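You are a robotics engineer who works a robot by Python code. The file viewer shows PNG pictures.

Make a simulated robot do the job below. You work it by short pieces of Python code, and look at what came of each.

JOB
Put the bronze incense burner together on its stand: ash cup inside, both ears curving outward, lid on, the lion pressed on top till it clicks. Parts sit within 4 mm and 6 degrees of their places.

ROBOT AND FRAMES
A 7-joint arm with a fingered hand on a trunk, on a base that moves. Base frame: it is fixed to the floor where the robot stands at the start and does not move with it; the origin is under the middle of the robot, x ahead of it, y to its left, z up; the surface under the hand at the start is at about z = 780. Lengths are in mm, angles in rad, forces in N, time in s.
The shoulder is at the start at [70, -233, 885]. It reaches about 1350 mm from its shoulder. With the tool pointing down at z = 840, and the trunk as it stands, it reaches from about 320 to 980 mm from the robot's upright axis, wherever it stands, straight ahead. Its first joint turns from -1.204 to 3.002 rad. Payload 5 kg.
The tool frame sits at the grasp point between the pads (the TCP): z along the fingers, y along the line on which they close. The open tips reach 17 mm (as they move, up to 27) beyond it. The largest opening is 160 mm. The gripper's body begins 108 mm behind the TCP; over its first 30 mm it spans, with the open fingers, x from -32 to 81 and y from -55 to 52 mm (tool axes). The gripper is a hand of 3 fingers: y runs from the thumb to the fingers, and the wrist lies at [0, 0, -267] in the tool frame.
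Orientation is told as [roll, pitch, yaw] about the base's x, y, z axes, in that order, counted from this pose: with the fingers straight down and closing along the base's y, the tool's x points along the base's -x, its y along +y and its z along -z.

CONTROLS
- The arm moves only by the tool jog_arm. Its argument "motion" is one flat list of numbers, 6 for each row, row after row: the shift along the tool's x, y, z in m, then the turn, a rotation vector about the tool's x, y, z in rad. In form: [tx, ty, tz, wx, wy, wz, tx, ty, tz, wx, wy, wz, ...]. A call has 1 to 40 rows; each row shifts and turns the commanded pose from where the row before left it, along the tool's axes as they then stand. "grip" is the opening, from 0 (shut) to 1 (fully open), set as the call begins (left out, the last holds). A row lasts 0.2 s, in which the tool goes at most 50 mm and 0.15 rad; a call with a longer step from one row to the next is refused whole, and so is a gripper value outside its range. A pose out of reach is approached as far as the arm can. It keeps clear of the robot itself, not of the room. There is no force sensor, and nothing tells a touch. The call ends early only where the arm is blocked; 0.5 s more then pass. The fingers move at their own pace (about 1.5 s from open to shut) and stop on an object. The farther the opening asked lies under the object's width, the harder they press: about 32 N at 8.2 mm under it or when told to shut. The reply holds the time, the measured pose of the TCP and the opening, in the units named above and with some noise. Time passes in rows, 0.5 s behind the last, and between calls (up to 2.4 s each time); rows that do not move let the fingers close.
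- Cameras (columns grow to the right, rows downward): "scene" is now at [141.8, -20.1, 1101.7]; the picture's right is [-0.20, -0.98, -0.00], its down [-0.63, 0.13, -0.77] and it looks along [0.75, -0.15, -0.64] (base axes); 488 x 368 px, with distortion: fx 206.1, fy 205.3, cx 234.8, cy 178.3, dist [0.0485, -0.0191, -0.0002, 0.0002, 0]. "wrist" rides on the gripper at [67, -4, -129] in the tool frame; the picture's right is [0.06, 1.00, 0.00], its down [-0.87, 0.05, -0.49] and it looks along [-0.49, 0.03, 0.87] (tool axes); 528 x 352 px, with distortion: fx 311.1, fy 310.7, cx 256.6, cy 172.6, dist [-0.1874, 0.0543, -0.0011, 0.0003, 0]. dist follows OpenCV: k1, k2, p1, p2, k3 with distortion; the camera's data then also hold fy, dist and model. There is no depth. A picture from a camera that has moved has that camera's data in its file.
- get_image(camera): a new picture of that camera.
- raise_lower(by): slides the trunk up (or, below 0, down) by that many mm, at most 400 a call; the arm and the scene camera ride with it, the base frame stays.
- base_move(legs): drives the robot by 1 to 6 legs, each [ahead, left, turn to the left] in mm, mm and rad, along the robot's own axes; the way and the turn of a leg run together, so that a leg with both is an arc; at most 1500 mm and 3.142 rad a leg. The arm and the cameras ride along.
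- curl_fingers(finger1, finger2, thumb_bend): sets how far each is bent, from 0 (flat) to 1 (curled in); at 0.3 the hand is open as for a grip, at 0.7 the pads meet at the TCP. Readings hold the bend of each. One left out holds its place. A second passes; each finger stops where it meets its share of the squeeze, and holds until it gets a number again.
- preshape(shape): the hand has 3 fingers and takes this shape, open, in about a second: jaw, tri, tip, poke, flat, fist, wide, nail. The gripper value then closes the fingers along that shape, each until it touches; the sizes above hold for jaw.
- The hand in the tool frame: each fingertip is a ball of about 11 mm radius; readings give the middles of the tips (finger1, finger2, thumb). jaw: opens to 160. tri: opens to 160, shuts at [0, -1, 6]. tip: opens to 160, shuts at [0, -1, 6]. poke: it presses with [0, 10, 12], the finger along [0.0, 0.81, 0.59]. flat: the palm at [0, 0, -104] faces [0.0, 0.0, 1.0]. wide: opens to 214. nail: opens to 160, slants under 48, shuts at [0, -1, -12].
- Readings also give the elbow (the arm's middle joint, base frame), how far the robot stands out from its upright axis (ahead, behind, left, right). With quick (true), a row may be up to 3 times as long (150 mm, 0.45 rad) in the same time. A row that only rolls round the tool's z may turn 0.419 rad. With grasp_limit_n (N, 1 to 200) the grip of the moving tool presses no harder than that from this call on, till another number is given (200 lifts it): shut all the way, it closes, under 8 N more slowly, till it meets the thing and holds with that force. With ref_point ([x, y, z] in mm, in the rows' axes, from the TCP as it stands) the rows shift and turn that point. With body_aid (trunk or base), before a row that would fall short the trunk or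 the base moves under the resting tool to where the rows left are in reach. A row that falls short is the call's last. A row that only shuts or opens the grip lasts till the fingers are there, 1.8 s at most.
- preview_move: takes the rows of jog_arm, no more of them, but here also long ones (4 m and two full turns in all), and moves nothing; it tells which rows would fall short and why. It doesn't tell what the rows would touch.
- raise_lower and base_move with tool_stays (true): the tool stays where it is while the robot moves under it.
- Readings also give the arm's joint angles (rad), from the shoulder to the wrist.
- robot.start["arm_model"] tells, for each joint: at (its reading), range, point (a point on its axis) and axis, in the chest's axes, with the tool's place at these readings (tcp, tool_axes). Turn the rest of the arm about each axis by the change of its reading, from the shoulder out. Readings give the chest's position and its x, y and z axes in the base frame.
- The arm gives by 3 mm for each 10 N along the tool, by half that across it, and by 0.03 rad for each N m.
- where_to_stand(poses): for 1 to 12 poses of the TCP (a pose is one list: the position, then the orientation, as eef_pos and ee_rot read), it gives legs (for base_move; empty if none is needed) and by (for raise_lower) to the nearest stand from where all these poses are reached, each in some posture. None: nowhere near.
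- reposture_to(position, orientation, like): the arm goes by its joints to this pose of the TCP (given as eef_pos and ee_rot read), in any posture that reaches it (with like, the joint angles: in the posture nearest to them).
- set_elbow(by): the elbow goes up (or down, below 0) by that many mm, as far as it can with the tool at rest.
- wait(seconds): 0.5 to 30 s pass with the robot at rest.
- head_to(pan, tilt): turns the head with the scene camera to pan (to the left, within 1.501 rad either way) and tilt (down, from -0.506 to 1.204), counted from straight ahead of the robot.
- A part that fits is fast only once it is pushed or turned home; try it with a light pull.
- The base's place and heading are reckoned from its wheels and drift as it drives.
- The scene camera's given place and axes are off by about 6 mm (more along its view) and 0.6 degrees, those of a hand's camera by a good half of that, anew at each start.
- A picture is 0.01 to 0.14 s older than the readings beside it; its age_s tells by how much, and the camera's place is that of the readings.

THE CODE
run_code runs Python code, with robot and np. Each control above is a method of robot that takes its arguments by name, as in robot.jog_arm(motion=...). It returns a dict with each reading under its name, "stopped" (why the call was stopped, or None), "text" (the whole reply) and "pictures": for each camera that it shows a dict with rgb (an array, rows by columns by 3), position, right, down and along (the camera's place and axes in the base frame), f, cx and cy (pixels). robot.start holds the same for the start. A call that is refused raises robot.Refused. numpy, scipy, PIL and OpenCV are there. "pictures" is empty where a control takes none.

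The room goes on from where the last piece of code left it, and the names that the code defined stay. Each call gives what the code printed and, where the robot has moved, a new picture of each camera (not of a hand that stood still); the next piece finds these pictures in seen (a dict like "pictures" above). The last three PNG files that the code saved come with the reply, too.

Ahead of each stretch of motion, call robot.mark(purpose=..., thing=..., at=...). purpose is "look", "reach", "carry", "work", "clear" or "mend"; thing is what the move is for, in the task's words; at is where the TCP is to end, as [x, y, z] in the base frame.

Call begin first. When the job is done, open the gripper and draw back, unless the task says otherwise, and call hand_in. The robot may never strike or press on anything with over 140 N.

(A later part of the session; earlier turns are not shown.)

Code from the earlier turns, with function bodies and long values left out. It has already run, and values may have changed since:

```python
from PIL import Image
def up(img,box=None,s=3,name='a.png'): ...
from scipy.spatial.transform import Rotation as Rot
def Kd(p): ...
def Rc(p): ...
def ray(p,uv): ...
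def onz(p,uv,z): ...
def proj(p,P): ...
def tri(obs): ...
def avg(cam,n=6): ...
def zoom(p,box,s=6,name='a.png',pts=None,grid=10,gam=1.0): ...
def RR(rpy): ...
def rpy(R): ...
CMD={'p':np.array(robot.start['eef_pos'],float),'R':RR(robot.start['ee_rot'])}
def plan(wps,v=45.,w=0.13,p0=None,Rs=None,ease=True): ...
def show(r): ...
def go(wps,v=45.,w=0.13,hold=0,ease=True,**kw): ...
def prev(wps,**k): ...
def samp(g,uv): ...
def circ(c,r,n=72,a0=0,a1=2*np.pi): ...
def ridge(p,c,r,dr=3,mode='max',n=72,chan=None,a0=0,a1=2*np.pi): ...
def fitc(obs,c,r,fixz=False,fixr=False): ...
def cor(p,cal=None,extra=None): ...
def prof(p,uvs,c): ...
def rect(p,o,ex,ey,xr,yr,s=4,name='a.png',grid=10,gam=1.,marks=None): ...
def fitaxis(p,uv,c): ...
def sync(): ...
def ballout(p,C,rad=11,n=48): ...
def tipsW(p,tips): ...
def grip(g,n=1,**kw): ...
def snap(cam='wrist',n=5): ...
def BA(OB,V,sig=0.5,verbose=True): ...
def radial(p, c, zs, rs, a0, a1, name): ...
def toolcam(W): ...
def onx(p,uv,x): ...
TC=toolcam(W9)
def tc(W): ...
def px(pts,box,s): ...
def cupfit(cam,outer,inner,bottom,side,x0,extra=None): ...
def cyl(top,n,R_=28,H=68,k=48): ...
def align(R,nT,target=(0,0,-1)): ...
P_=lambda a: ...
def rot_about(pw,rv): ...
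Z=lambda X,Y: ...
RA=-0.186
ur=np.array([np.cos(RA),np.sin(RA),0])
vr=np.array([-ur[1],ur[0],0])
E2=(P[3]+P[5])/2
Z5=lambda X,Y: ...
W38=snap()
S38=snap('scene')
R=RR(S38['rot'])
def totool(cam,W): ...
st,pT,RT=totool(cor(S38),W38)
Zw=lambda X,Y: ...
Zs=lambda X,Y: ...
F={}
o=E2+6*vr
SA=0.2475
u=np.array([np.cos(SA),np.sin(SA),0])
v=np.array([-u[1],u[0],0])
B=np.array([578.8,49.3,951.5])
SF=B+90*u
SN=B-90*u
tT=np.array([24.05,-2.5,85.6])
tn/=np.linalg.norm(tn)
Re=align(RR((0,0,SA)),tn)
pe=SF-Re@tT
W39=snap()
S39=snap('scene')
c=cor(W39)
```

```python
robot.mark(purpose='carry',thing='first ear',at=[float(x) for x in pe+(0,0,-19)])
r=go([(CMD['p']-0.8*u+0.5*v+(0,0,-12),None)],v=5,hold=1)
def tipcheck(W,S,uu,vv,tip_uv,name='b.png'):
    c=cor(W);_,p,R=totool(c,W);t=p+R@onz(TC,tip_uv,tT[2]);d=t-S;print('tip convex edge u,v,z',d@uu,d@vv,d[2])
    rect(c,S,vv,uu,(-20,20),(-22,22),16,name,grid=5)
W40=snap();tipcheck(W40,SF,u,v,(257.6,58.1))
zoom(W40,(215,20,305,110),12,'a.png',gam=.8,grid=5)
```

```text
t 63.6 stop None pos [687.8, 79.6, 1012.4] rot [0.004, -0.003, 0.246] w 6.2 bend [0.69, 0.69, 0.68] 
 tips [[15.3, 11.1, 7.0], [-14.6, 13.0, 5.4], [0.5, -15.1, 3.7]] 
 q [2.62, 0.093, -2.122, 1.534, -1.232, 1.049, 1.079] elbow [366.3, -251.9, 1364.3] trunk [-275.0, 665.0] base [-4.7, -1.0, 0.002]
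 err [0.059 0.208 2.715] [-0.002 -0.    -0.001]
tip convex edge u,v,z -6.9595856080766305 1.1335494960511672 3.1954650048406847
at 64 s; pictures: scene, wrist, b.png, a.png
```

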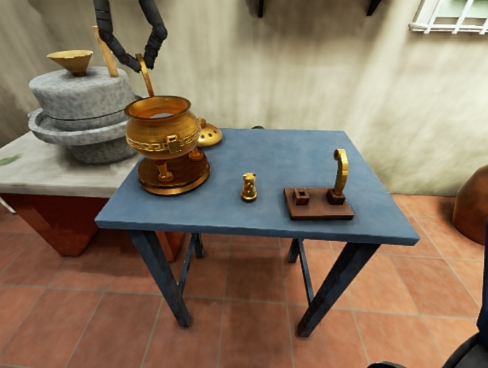

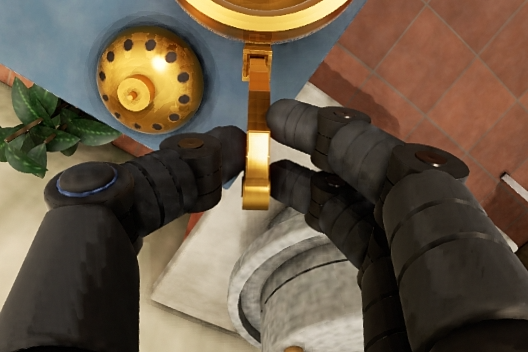

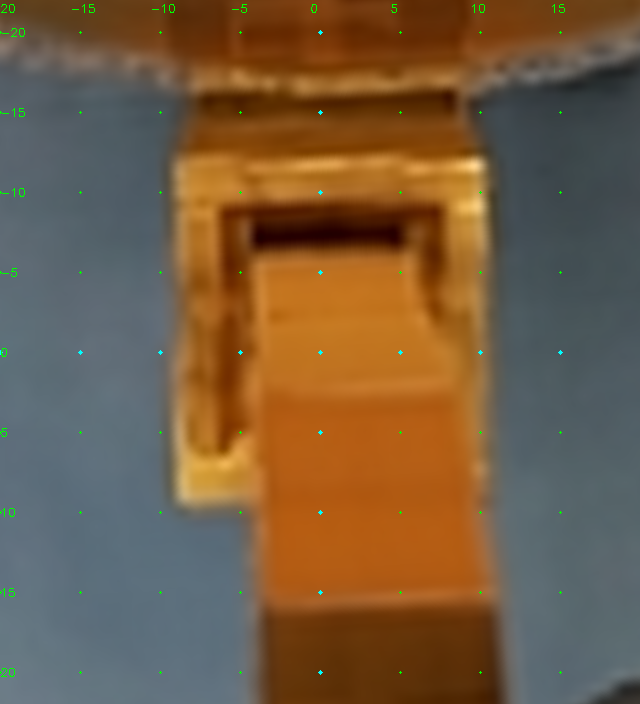

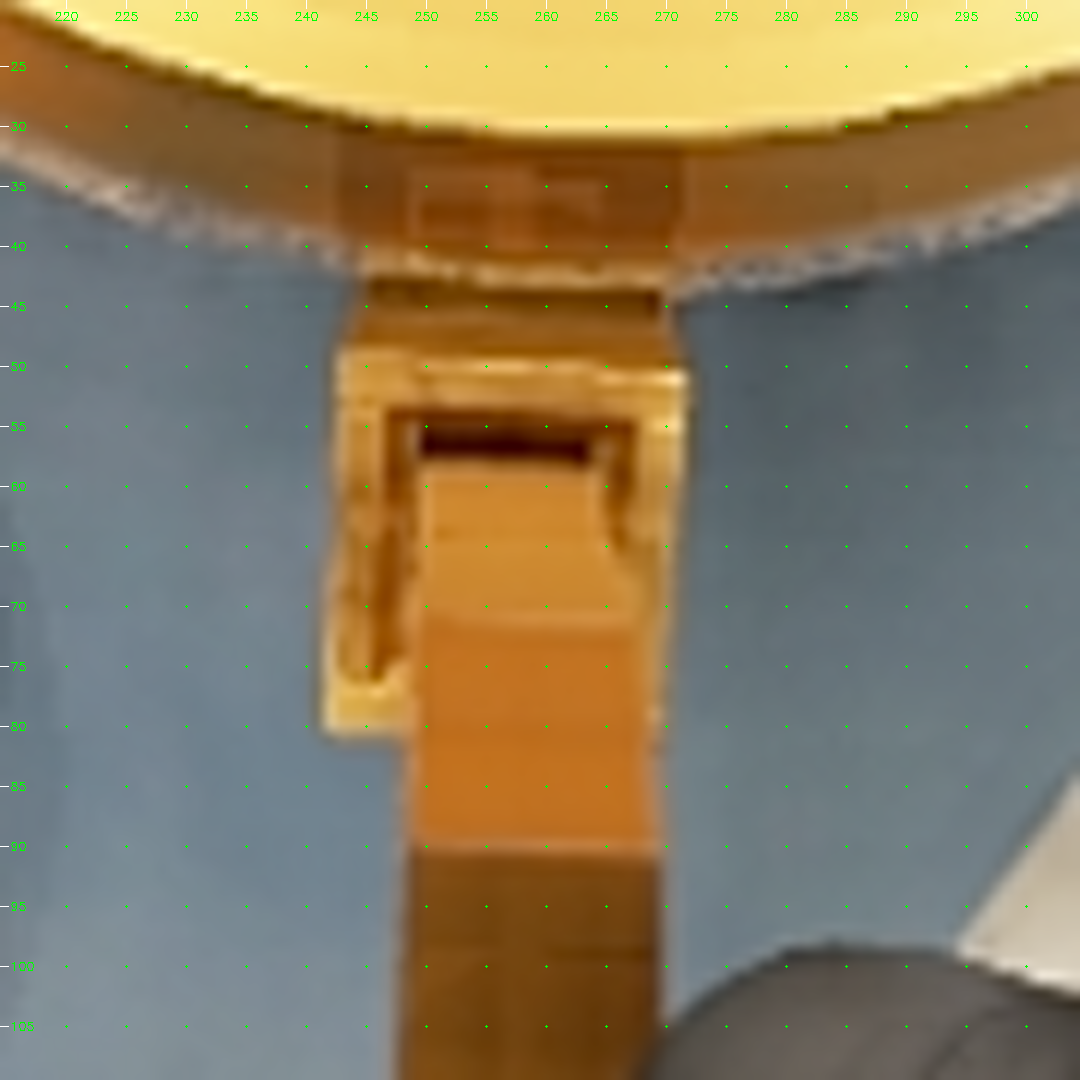

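```python
r=go([(CMD['p']-0.2*u-0.2*v+(0,0,-21.5),None)],v=4,hold=1,grasp_limit_n=10)
W41=snap();tipcheck(W41,SF,u,v,(257.6,58.1))
zoom(W41,(205,20,315,130),10,'a.png',gam=.8,grid=5)
```

```text
t 65.3 stop None pos [688.6, 80.4, 988.5] rot [0.004, -0.003, 0.246] w 6.9 bend [0.69, 0.69, 0.68] 
 tips [[15.3, 11.1, 7.0], [-14.6, 13.0, 5.4], [0.2, -15.5, 4.3]] 
 q [2.59, 0.11, -2.098, 1.567, -1.218, 1.004, 1.117] elbow [381.4, -261.6, 1355.3] trunk [-275.0, 665.0] base [-4.7, -1.0, 0.002]
 err [1.004 1.251 0.315] [-0.002 -0.    -0.001]
tip convex edge u,v,z -7.90051499711043 -0.15225117820386957 -20.592939132509287
at 65 s; pictures: scene, wrist, b.png, a.png
```

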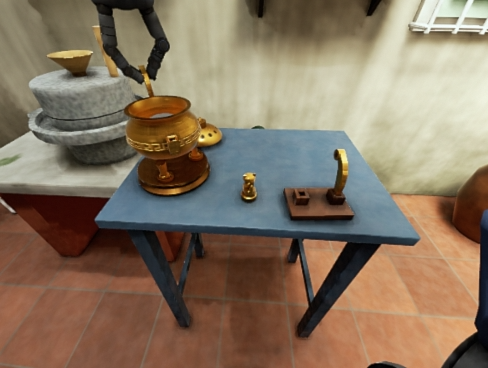

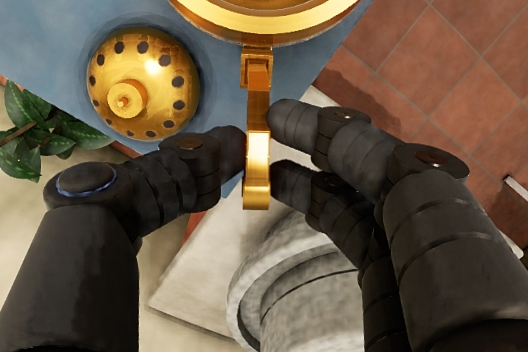

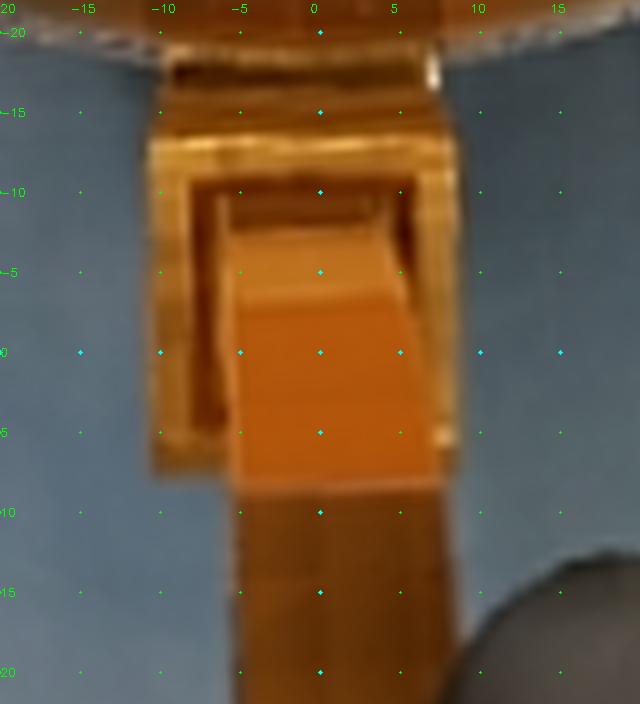

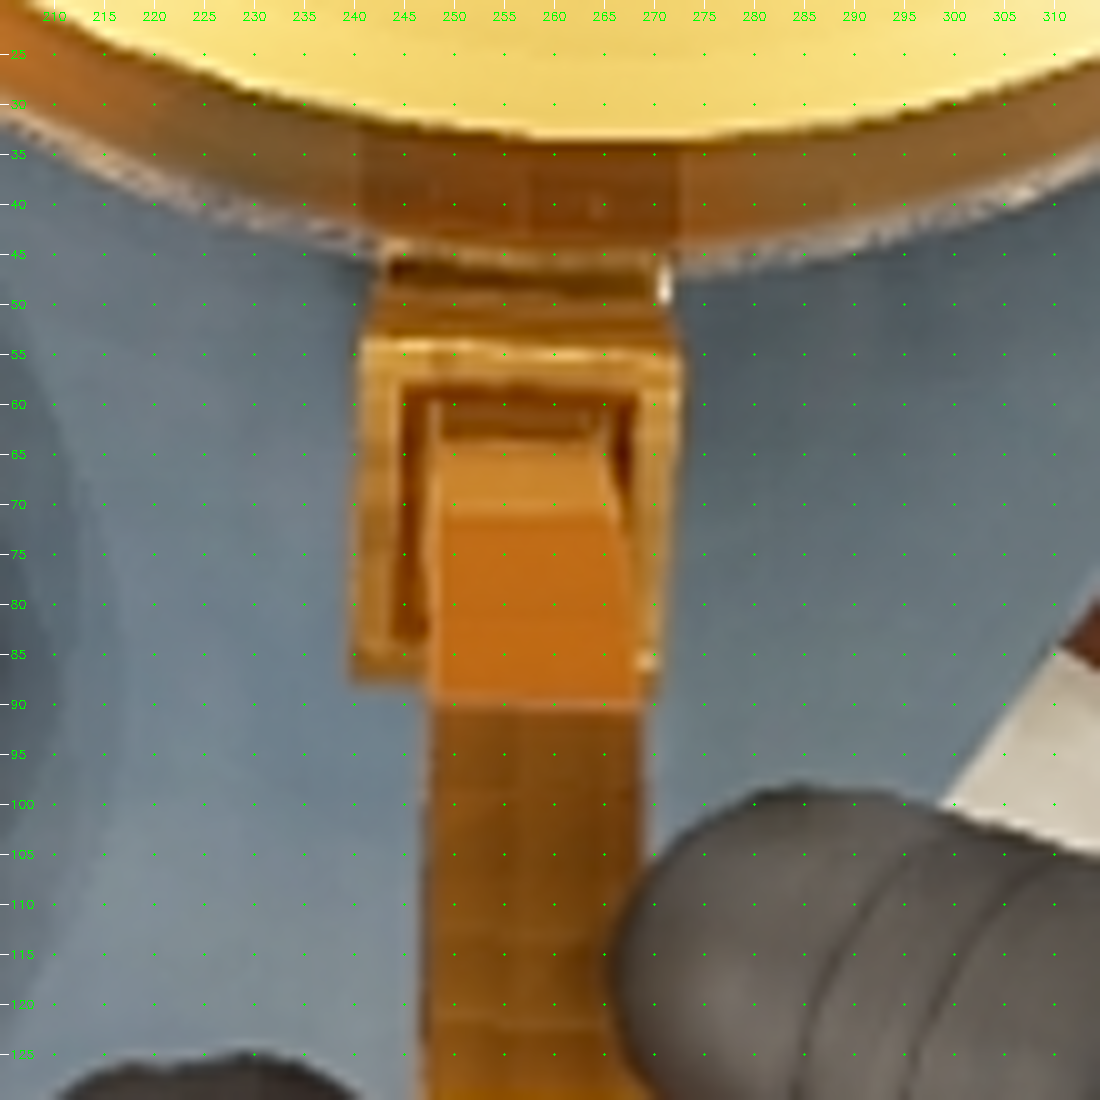

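```python
robot.mark(purpose='work',thing='first ear (press home)',at=[688.5,80.4,984])
r=go([(CMD['p']-0.4*u+(0,0,-4.5),None)],v=2,hold=1,ease=False)
W42=snap();tipcheck(W42,SF,u,v,(257.6,58.1))
zoom(W42,(205,20,315,130),10,'a.png',gam=.8,grid=5)
def rimfit(W,a0=0,a1=2*np.pi,R_=56.3,mode='up'):
    c=cor(W);e=ridge(c,B,R_,4,mode,chan=(0,1,0),a0=a0,a1=a1);return fitc([(c,e)],B,R_,fixz=True,fixr=True),len(e)
for W in (W39,W40,W41,W42): print(W['eef'],W['position'],rimfit(W,-0.6,1.1,64.7,'down'))
```

```text
t 66.6 stop None pos [687.3, 81.5, 987.9] rot [0.004, -0.005, 0.246] w 7.4 bend [0.69, 0.69, 0.68] 
 tips [[15.3, 11.1, 7.0], [-14.6, 13.0, 5.4], [0.0, -14.9, 3.7]] 
 q [2.592, 0.112, -2.101, 1.574, -1.204, 1.002, 1.127] elbow [378.3, -264.5, 1354.2] trunk [-275.0, 665.0] base [-4.7, -1.0, 0.002]
 err [0.092 2.449 4.215] [-0.001 -0.002 -0.001]
tip convex edge u,v,z -7.581974718995934 1.1138912341061857 -22.301391034903304
[ 687.5   79.4 1022.2] [ 625.8   59.4 1150.8] ((array([578.468,  48.199, 951.5  ,  64.7  ]), np.float64(0.06360227253011885)), 57)
[ 687.8   79.6 1012.4] [ 624.4   60.2 1140.5] ((array([577.642,  49.399, 951.5  ,  64.7  ]), np.float64(0.031080799494787925)), 59)
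[688.6  80.4 988.5] [ 624.3   58.9 1116.8] ((array([576.725,  47.338, 951.5  ,  64.7  ]), np.float64(0.04750376346268581)), 61)
[687.3  81.5 987.9] [ 623.3   59.6 1114.9] ((array([577.036,  49.186, 951.5  ,  64.7  ]), np.float64(0.03659282444671419)), 60)
at 67 s; pictures: scene, wrist, b.png, a.png
```

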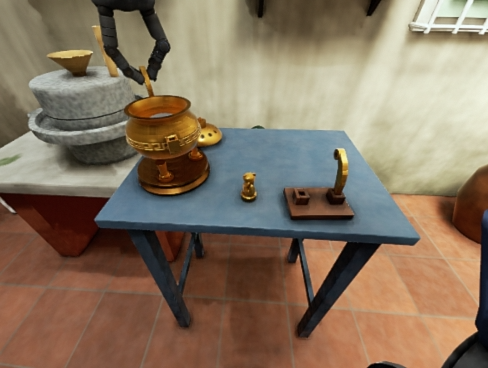

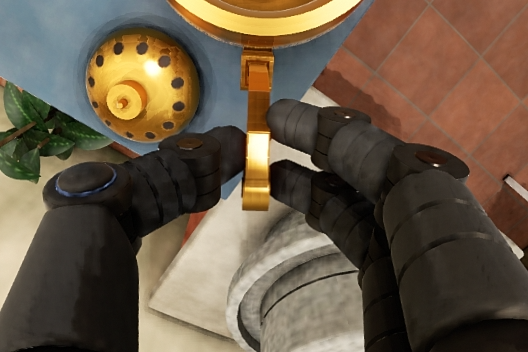

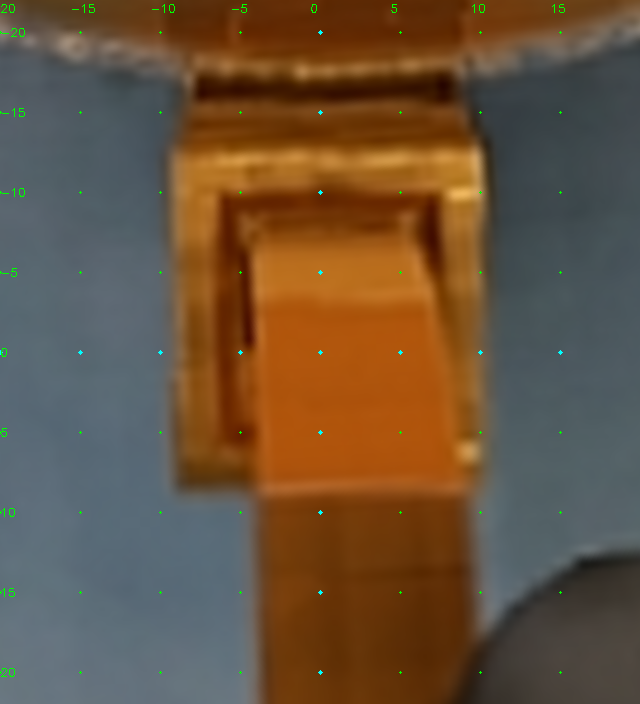

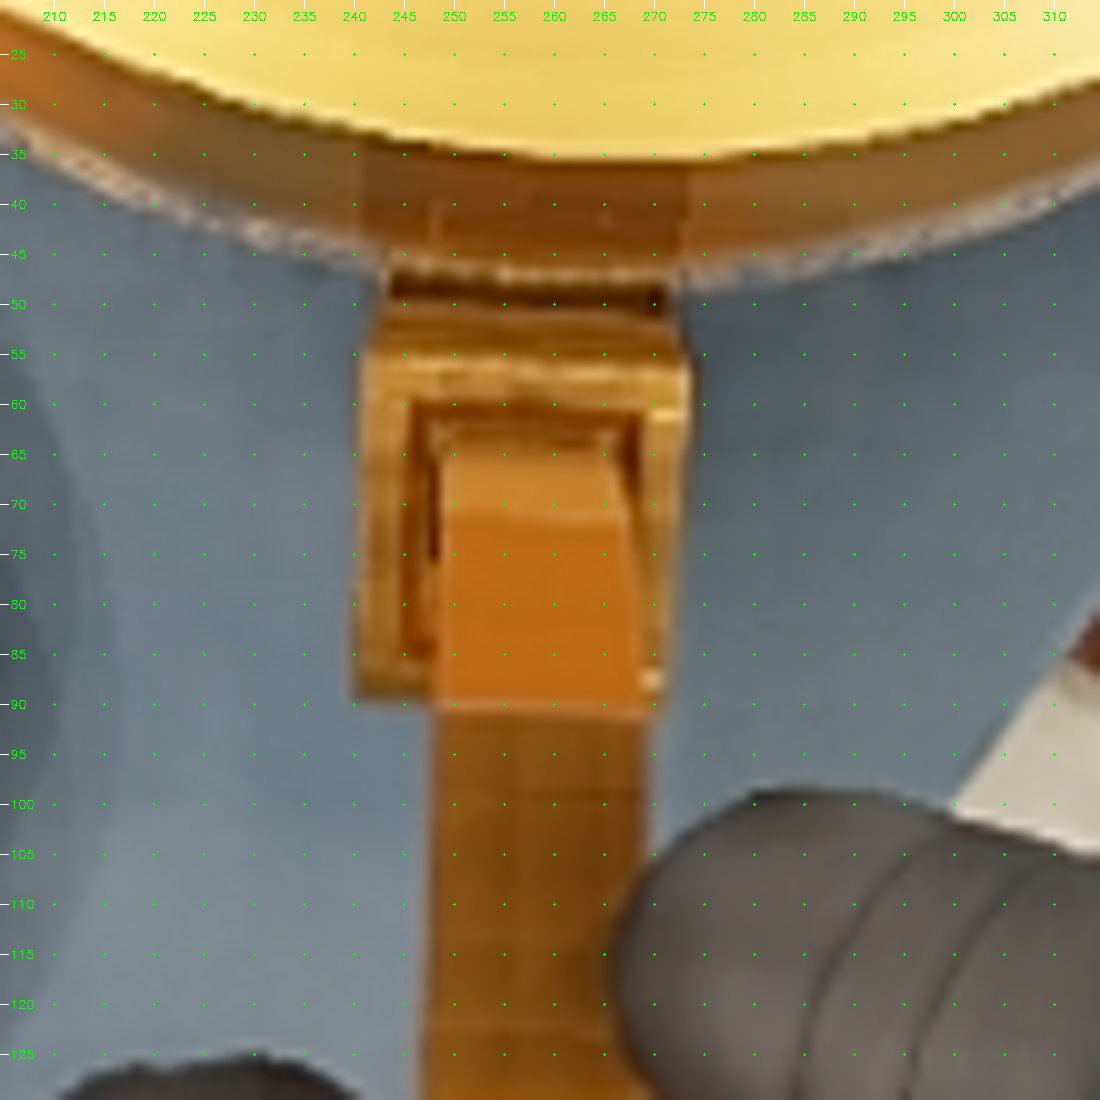

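```python
robot.mark(purpose='clear',thing='first ear',at=[688,80,1032])
r=grip(0.24)
r=go([(CMD['p']+(0,0,46),None)],v=25)
W43=snap();S43=snap('scene');c=cor(W43)
zoom(W43,(205,10,315,180),7,'a.png',gam=.8,grid=10)
zoom(S43,(120,50,210,200),7,'b.png',gam=.8,grid=10)
```

```text
t 67.9 stop None pos [686.9, 80.8, 985.5] rot [0.004, -0.003, 0.246] w 38.3 bend [0.6, 0.61, 0.6] 
 tips [[15.7, 29.8, 6.5], [-14.8, 29.7, 6.1], [-0.2, -31.3, 4.7]] 
 q [2.59, 0.112, -2.1, 1.578, -1.204, 1.0, 1.131] elbow [383.5, -264.3, 1351.6] trunk [-275.0, 665.0] base [-4.7, -1.0, 0.002]
t 69.0 stop None pos [686.3, 80.5, 1032.1] rot [0.006, -0.004, 0.246] w 38.5 bend [0.6, 0.61, 0.6] 
 tips [[15.7, 29.8, 6.5], [-14.8, 29.7, 6.1], [-0.2, -31.3, 4.7]] 
 q [2.644, 0.079, -2.136, 1.501, -1.255, 1.087, 1.037] elbow [354.9, -244.9, 1369.0] trunk [-275.0, 665.0] base [-4.7, -1.0, 0.002]
 err [-0.908  1.449  2.415] [ 0.    -0.001 -0.001]
at 69 s; pictures: scene, wrist, a.png, b.png
```

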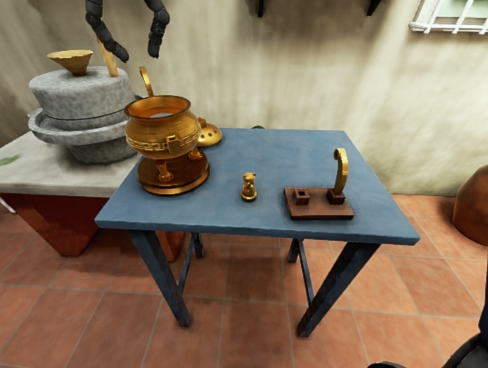

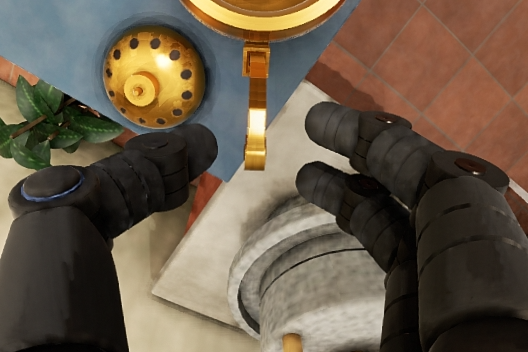

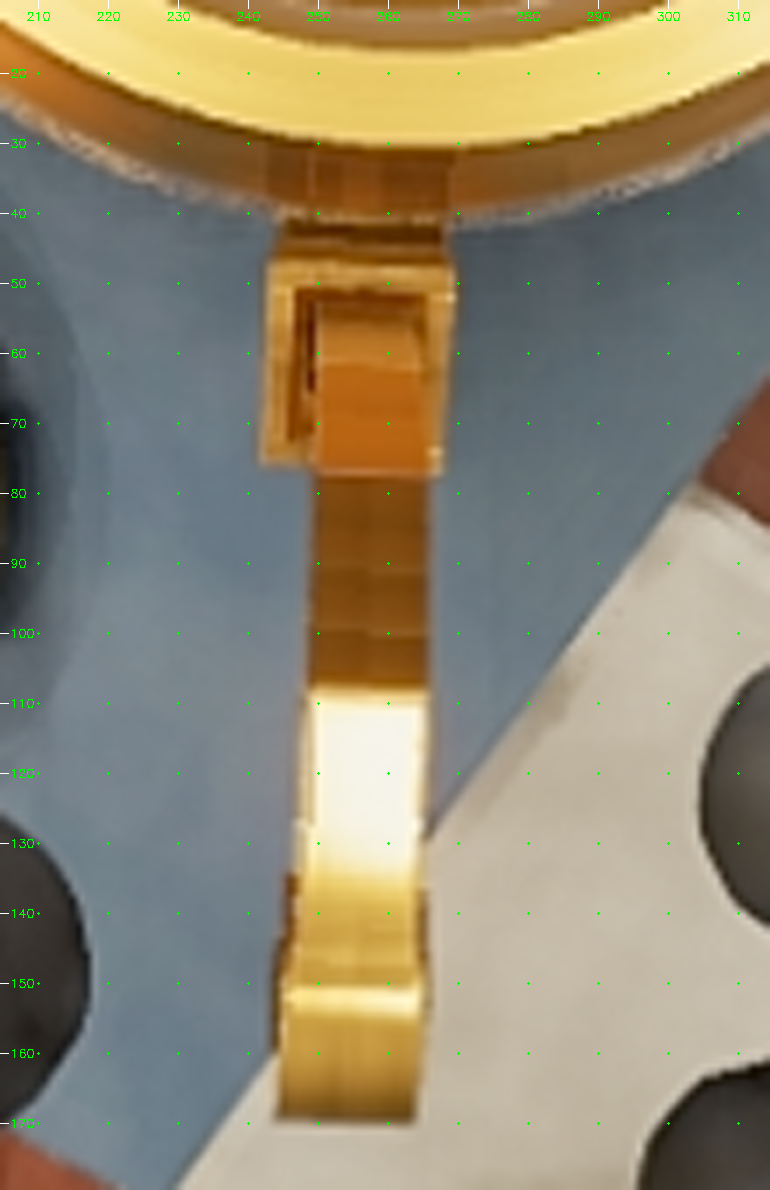

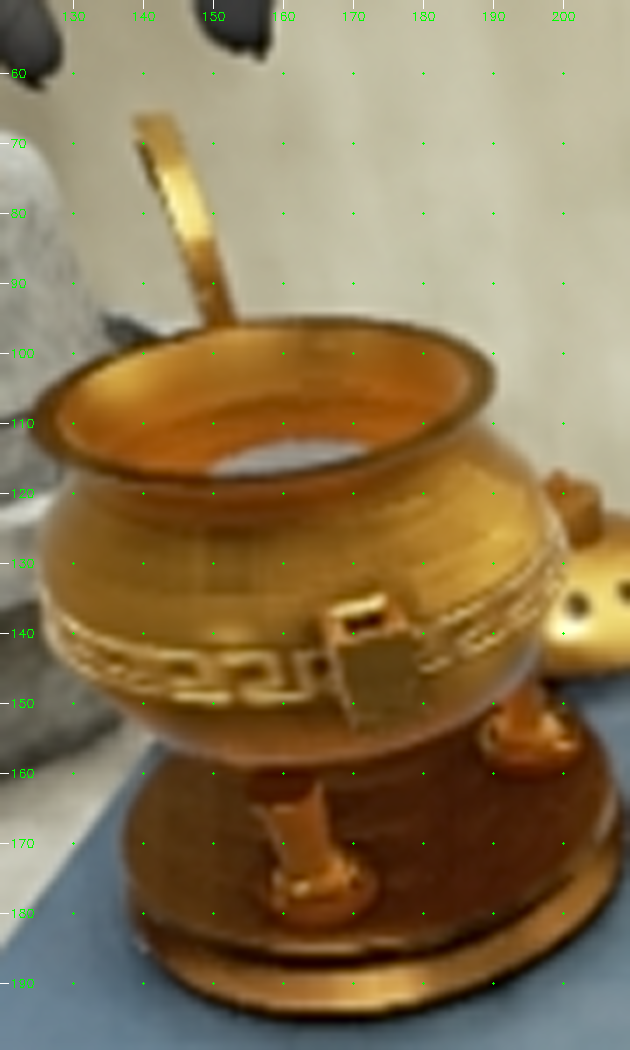

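```python
g2=E2+24.4*ur+1.3*vr;g2[2]=881.5
pn=SN-RR((0,0,SA+np.pi))@tT
prev([((600,-60,1020),(0,0,0.1)),(g2+(0,0,34),(0,0,RA)),(g2,None),(g2+(0,0,70),None),((440,-180,1020),(0,0,1.2)),((455,-70,1035),(0,0,2.5)),(pn+(0,0,13),(0,0,SA+np.pi)),(pn-(0,0,22),None)])
robot.mark(purpose='reach',thing='second ear',at=[float(x) for x in g2])
r=go([((610,-50,1025),(0,0,0.1)),(g2+(20,30,58),(0,0,RA)),(g2+(0,0,33),None)],v=42,hold=1)
W44=snap();c=cor(W44)
a=rect(c,(*E2[:2],814.4),vr,ur,(-25,25),(-30,30),10,None,gam=.6,grid=5)
b=rect(c,(*E2[:2],887),vr,ur,(-25,25),(-5,55),10,None,gam=.9,grid=5)
Image.fromarray(np.hstack([a,b])).save('b.png')
_,p_,R_=totool(c,W44);d=p_-E2;print(d@ur,d@vr,d[2]);d=W44['eef']-E2;print(d@ur,d@vr,d[2])
```

```text
every row is in reach
fingertips at the last pose, as now bent (base frame): [[490.0, -6.0, 981.0], [461.0, -12.0, 982.0], [461.0, 50.0, 983.0]]
t 72.3 stop None pos [420.4, -281.5, 915.3] rot [0.003, -0.002, -0.185] w 38.5 bend [0.6, 0.61, 0.6] 
 tips [[15.7, 29.8, 6.5], [-14.8, 29.7, 6.1], [-0.2, -31.3, 4.7]] 
 q [2.929, 0.888, -2.143, 2.396, -1.405, 0.927, 1.524] elbow [168.4, -648.8, 1251.5] trunk [-275.0, 665.0] base [-4.7, -1.0, 0.002]
 err [1.65  0.521 0.8  ] [ 0.003 -0.003  0.001]
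23.121480105055028 1.7475540589802878 100.27529210748946
25.925055907528012 2.116733879565764 100.89999999999998
at 72 s; pictures: scene, wrist, b.png
```

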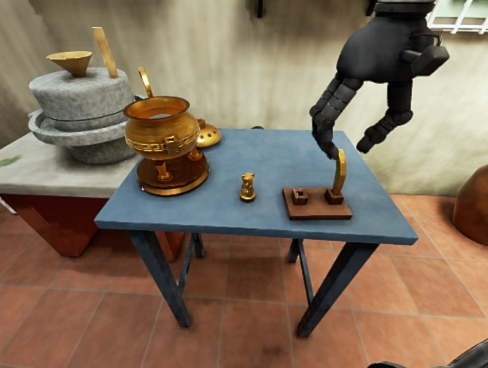

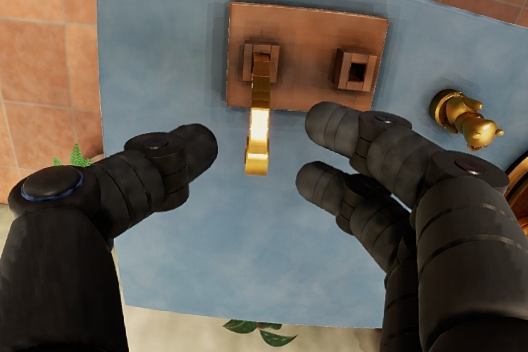

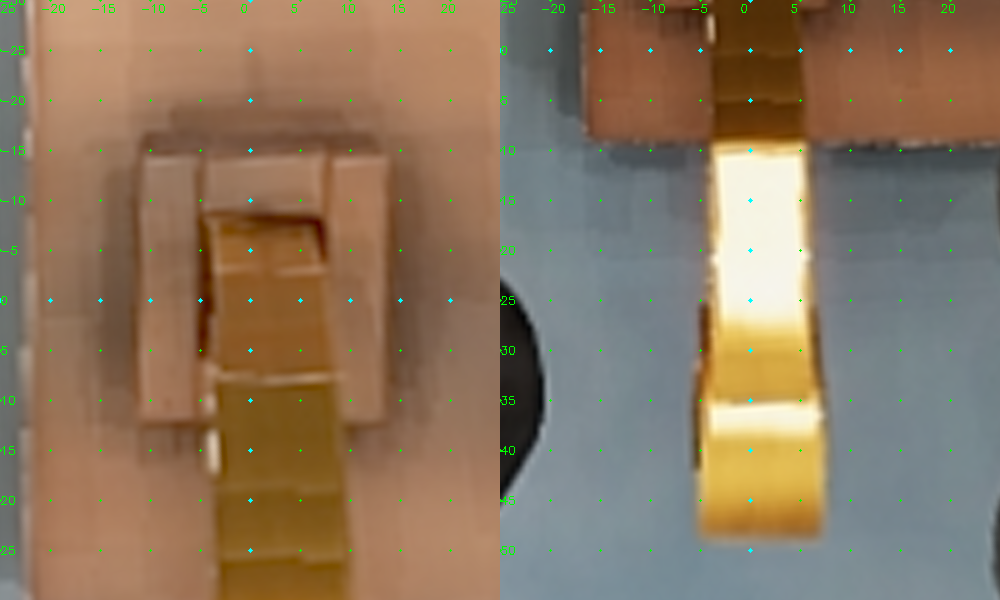

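```python
r=go([(CMD['p']+0.3*ur+1.0*vr+(0,0,-33.6),None)],v=16,hold=1)
r=grip(0.0,grasp_limit_n=16)
W45=snap();c=cor(W45)
zoom(W45,(180,30,360,220),6,'a.png',gam=.8,grid=20)
```

```text
t 73.7 stop None pos [418.9, -280.6, 882.4] rot [0.003, -0.002, -0.185] w 38.5 bend [0.6, 0.61, 0.6] 
 tips [[15.7, 29.8, 6.5], [-14.8, 29.7, 6.1], [-0.2, -31.3, 4.7]] 
 q [2.88, 0.911, -2.135, 2.447, -1.368, 0.873, 1.583] elbow [182.7, -659.0, 1238.9] trunk [-275.0, 665.0] base [-4.7, -1.0, 0.002]
 err [-0.33   0.493  1.5  ] [ 0.003 -0.003  0.001]
t 75.4 stop None pos [418.9, -280.6, 882.4] rot [0.003, -0.002, -0.185] w 6.7 bend [0.69, 0.69, 0.67] 
 tips [[15.6, 11.7, 6.1], [-14.8, 12.7, 5.7], [0.3, -16.3, 4.6]] 
 q [2.88, 0.911, -2.135, 2.447, -1.368, 0.873, 1.583] elbow [182.7, -659.0, 1238.9] trunk [-275.0, 665.0] base [-4.7, -1.0, 0.002]
at 75 s; pictures: scene, wrist, a.png
```

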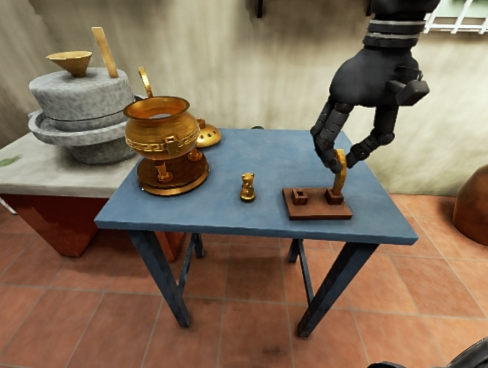

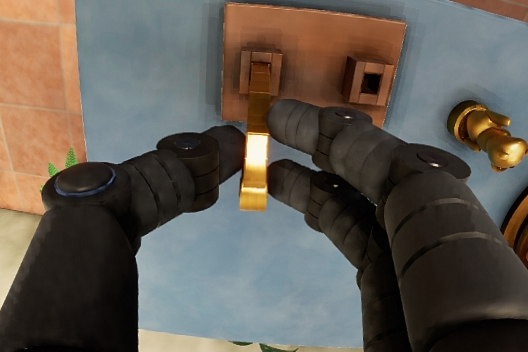

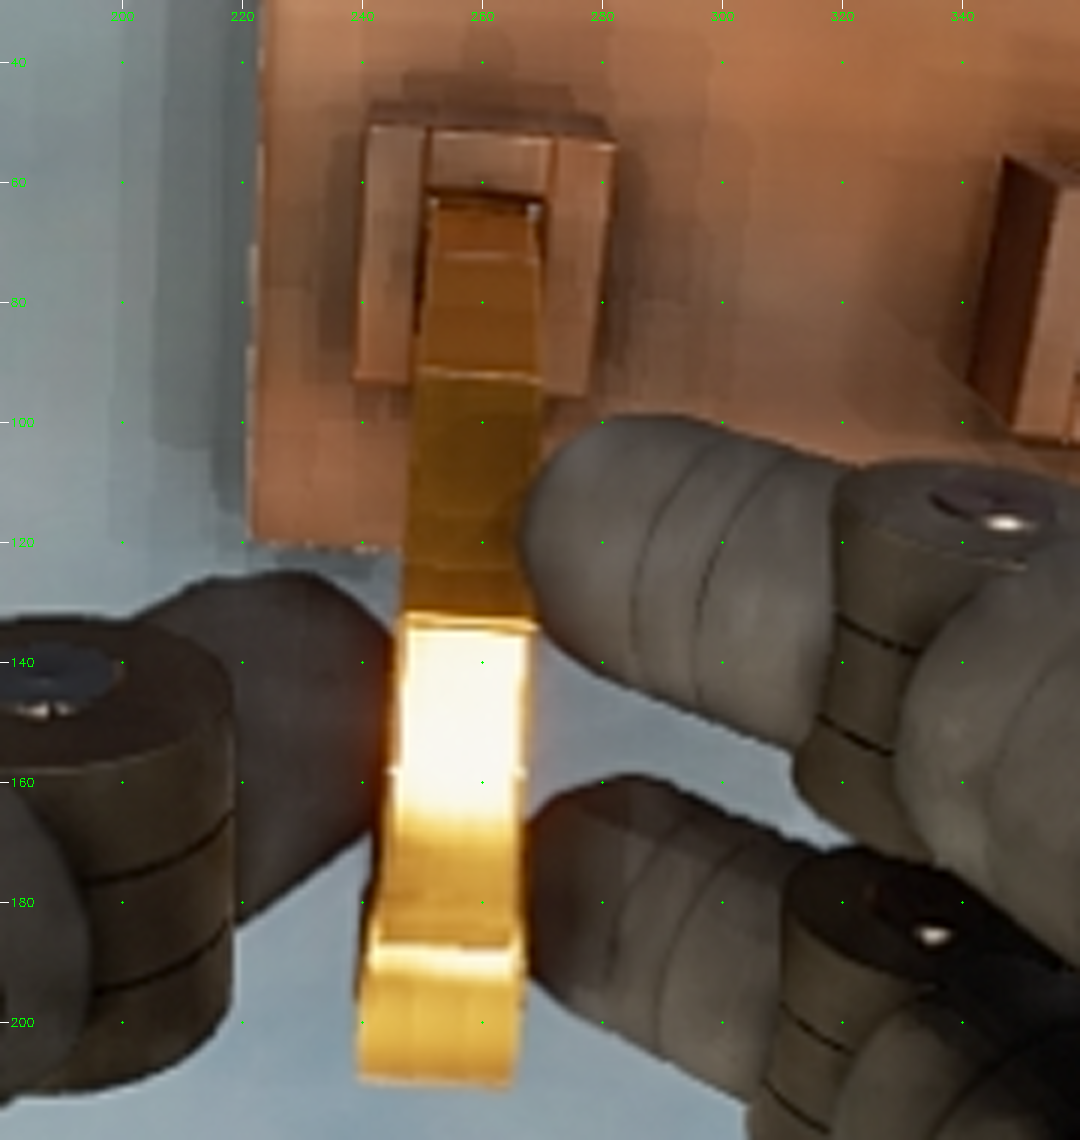

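```python
tT2=np.array([23.4,-2.8,86.0])
Rn=align(RR((0,0,SA+np.pi)),tn);pn=SN-Rn@tT2;print(rpy(Rn),pn)
robot.mark(purpose='carry',thing='second ear',at=[float(x) for x in pn+(0,0,13)])
p0=CMD['p'].copy()
r=go([(p0+(0,0,14),None),(p0+(0,0,42),None)],v=13,ease=False)
r=go([((430,-200,990),(0,0,0.9)),((447,-90,1028),(0,0,2.1)),(pn+(-6,-18,24),(0,0,3.15)),(pn+(0,0,13),Rn)],v=30,w=0.145,hold=1)
W46=snap();S46=snap('scene');c=cor(W46)
zoom(W46,(205,20,315,130),10,'a.png',gam=.8,grid=5)
a=rect(c,SN,-v,-u,(-20,20),(-22,22),16,'b.png',grid=5)
zoom(S46,(135,50,215,165),9,'c.png',gam=.7,grid=5)
```

```text
[ 0.006 -0.003 -2.894] [ 469.665   19.368 1009.085]
t 76.7 stop None pos [417.9, -281.4, 923.2] rot [0.003, -0.002, -0.185] w 6.8 bend [0.69, 0.69, 0.68] 
 tips [[15.6, 11.7, 6.1], [-14.8, 12.7, 5.7], [-0.1, -14.2, 3.7]] 
 q [2.936, 0.881, -2.138, 2.382, -1.417, 0.942, 1.511] elbow [168.9, -646.3, 1255.8] trunk [-275.0, 665.0] base [-4.7, -1.0, 0.002]
 err [-1.33  -0.307  0.3  ] [ 0.003 -0.003  0.001]
t 82.4 stop None pos [468.0, 19.8, 1024.9] rot [0.005, -0.006, -2.898] w 6.7 bend [0.69, 0.69, 0.68] 
 tips [[15.6, 11.7, 6.1], [-14.8, 12.7, 5.7], [-0.1, -14.2, 3.7]] 
 q [2.801, 0.347, -1.908, 2.012, -1.136, 1.086, -1.679] elbow [261.7, -391.9, 1392.5] trunk [-275.0, 665.0] base [-4.7, -1.0, 0.002]
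 err [-1.665  0.432  2.815] [ 0.     0.003 -0.004]
at 82 s; pictures: scene, wrist, a.png, b.png, c.png
```

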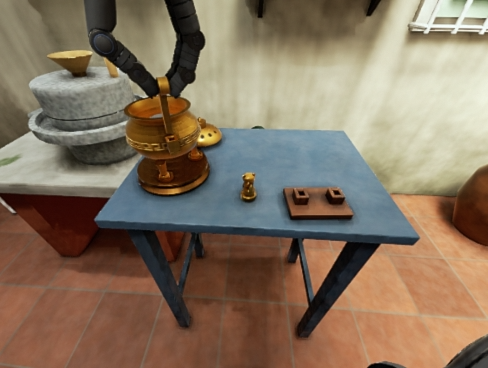

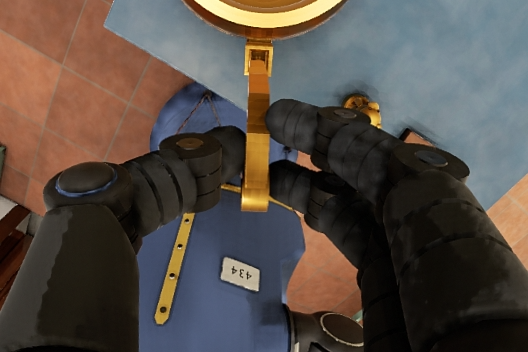

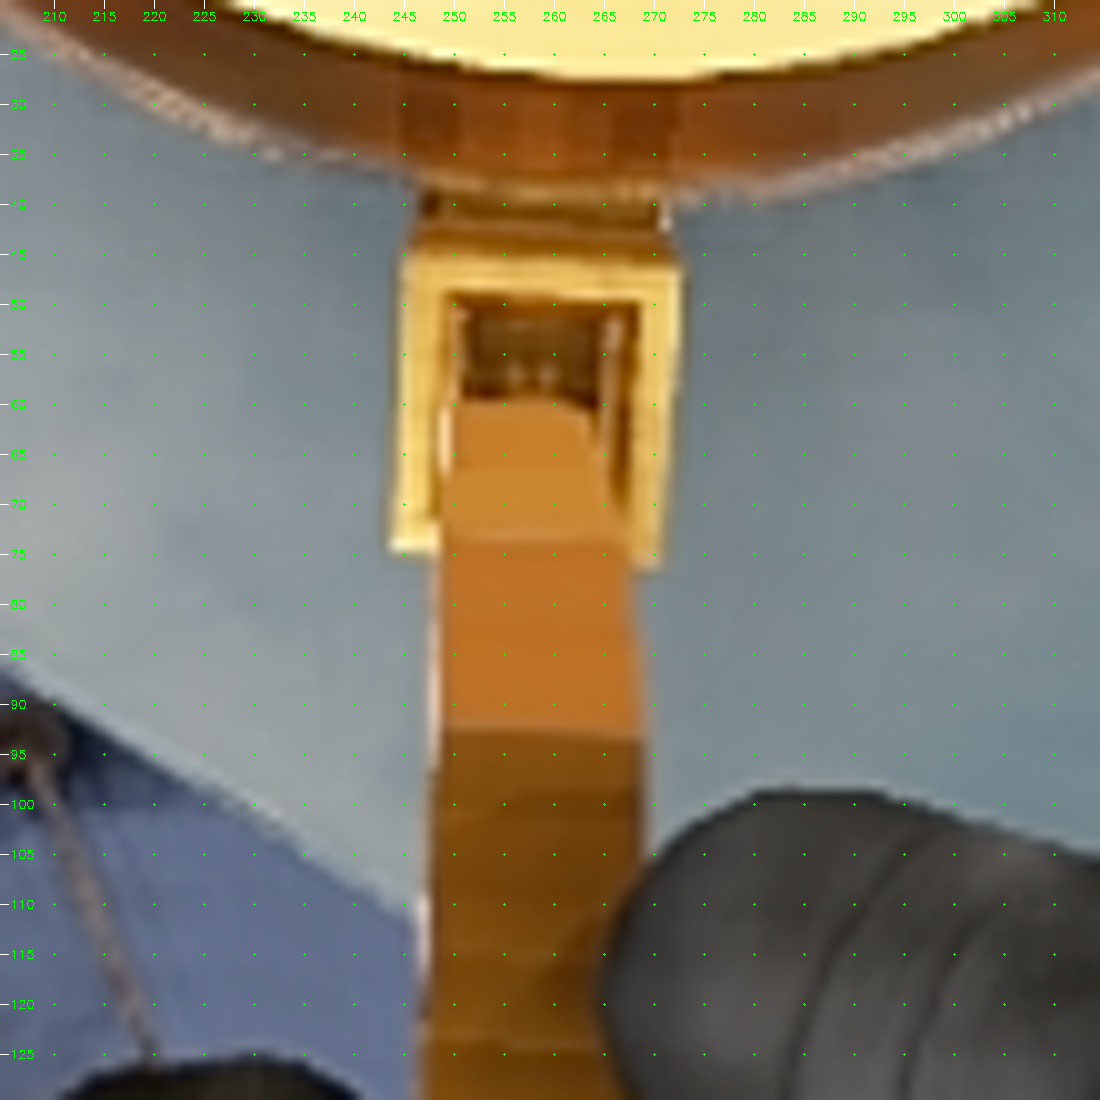

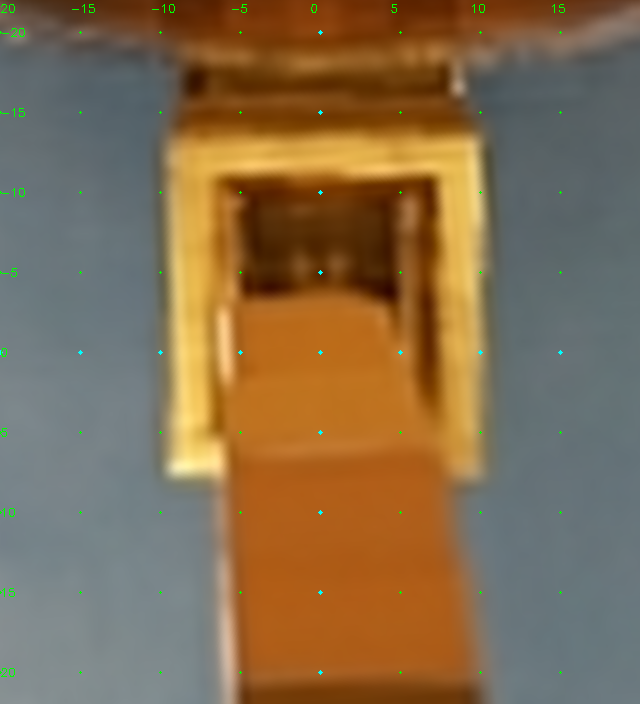

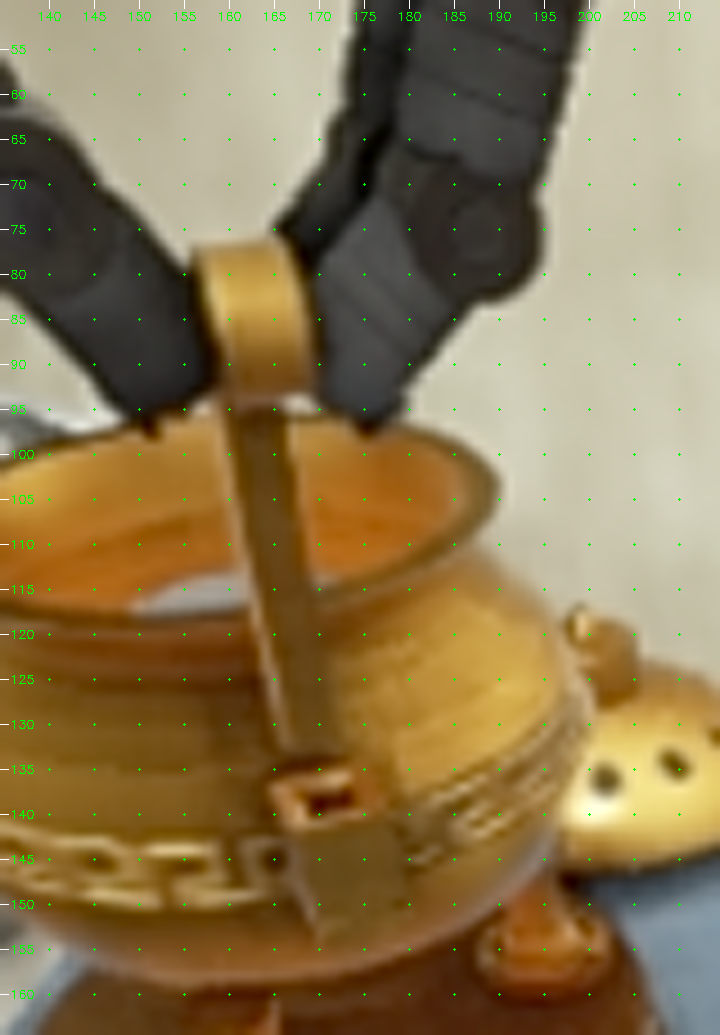

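```python
tT=tT2
robot.mark(purpose='carry',thing='second ear',at=[float(x) for x in pn+(2.5,0,-20)])
r=go([(CMD['p']+2.6*u-0.9*v+(0,0,-12.5),None)],v=5,hold=1)
W47=snap();tipcheck(W47,SN,-u,-v,(256.8,59.8))
zoom(W47,(215,20,305,110),12,'a.png',gam=.8,grid=5)
```

```text
t 83.7 stop None pos [470.5, 18.8, 1012.3] rot [0.005, -0.004, -2.9] w 6.8 bend [0.69, 0.69, 0.68] 
 tips [[15.6, 11.7, 6.1], [-14.8, 12.7, 5.7], [-0.1, -14.2, 3.7]] 
 q [2.74, 0.361, -1.85, 2.023, -1.197, 1.045, -1.679] elbow [291.0, -399.6, 1374.3] trunk [-275.0, 665.0] base [-4.7, -1.0, 0.002]
 err [-1.907 -0.333  2.715] [ 0.001  0.001 -0.006]
tip convex edge u,v,z -9.73839753536888 -0.26583779769748095 3.856492691514404
at 84 s; pictures: scene, wrist, b.png, a.png
```

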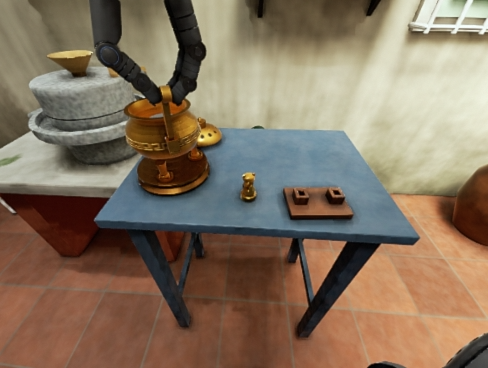

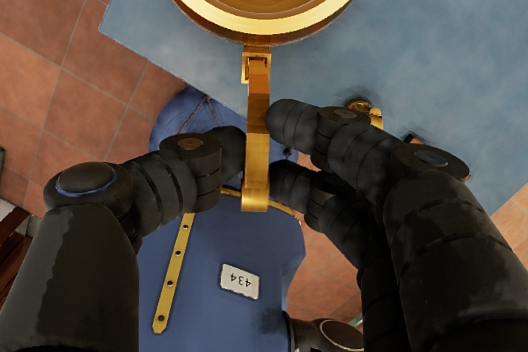

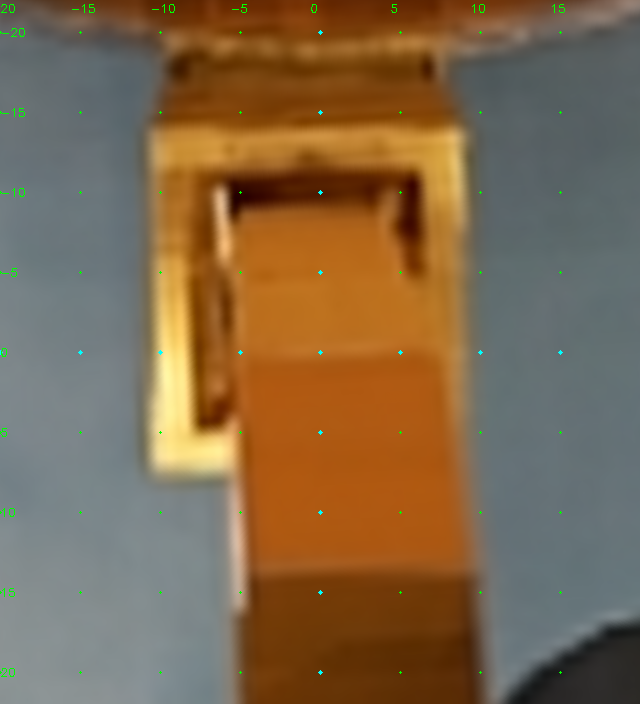

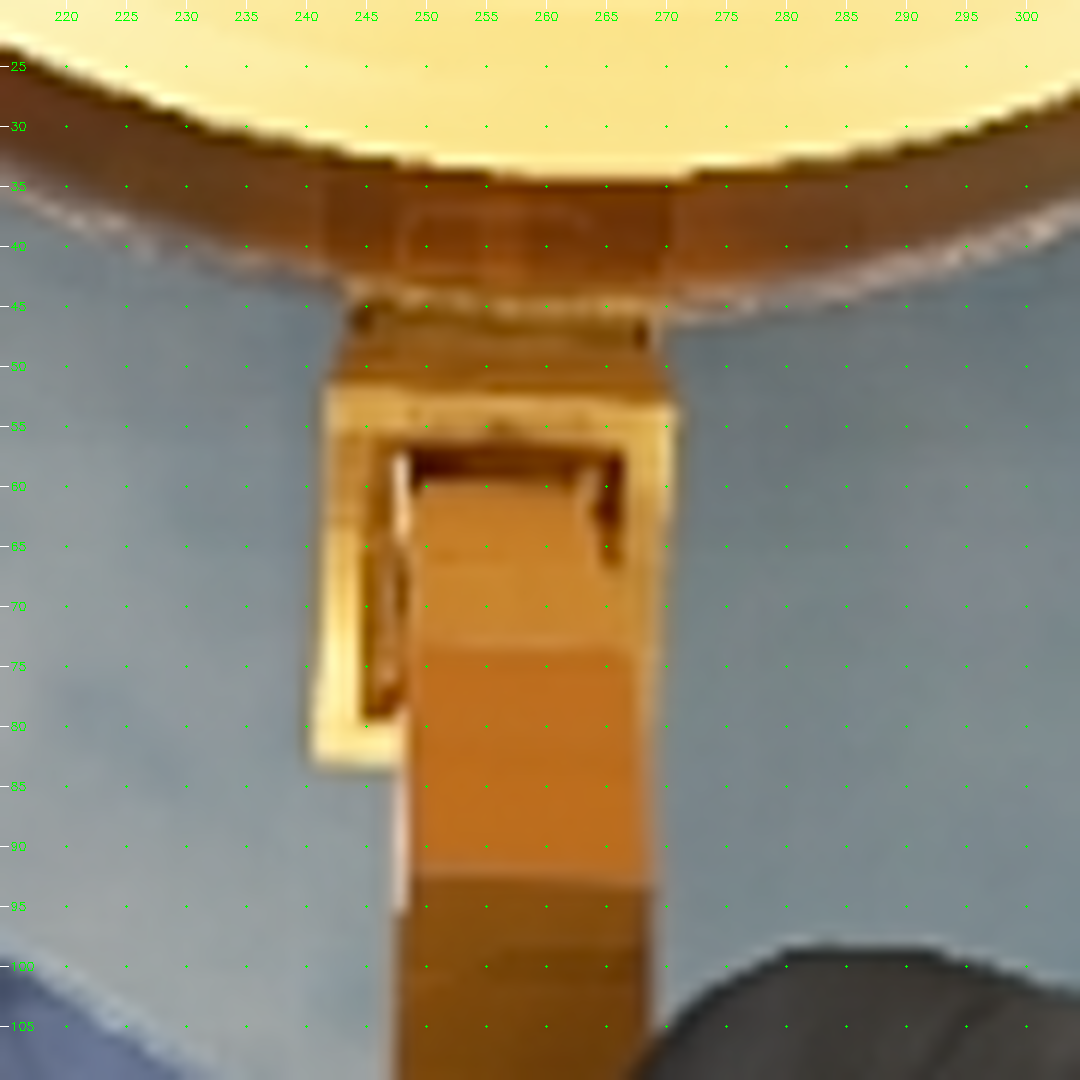

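```python
robot.mark(purpose='work',thing='second ear (press home)',at=[470,19,985])
p0=CMD['p']-0.6*u+0.4*v
r=go([(p0+(0,0,-3),None),(p0+(0,0,-28.2),None)],v=4,hold=1,grasp_limit_n=10)
W48=snap();tipcheck(W48,SN,-u,-v,(256.8,59.8))
zoom(W48,(205,20,315,130),10,'a.png',gam=.8,grid=5)
```

```text
t 85.8 stop None pos [469.9, 19.1, 986.6] rot [0.003, -0.004, -2.9] w 6.8 bend [0.69, 0.69, 0.68] 
 tips [[15.6, 11.7, 6.1], [-14.8, 12.7, 5.7], [0.1, -16.1, 3.8]] 
 q [2.702, 0.374, -1.831, 2.066, -1.173, 0.998, -1.625] elbow [308.6, -403.2, 1365.4] trunk [-275.0, 665.0] base [-4.7, -1.0, 0.002]
 err [-1.827 -0.273  5.215] [ 0.003  0.002 -0.006]
tip convex edge u,v,z -8.088156769718351 -0.07683939684433129 -21.295376540797292
at 86 s; pictures: scene, wrist, b.png, a.png
```

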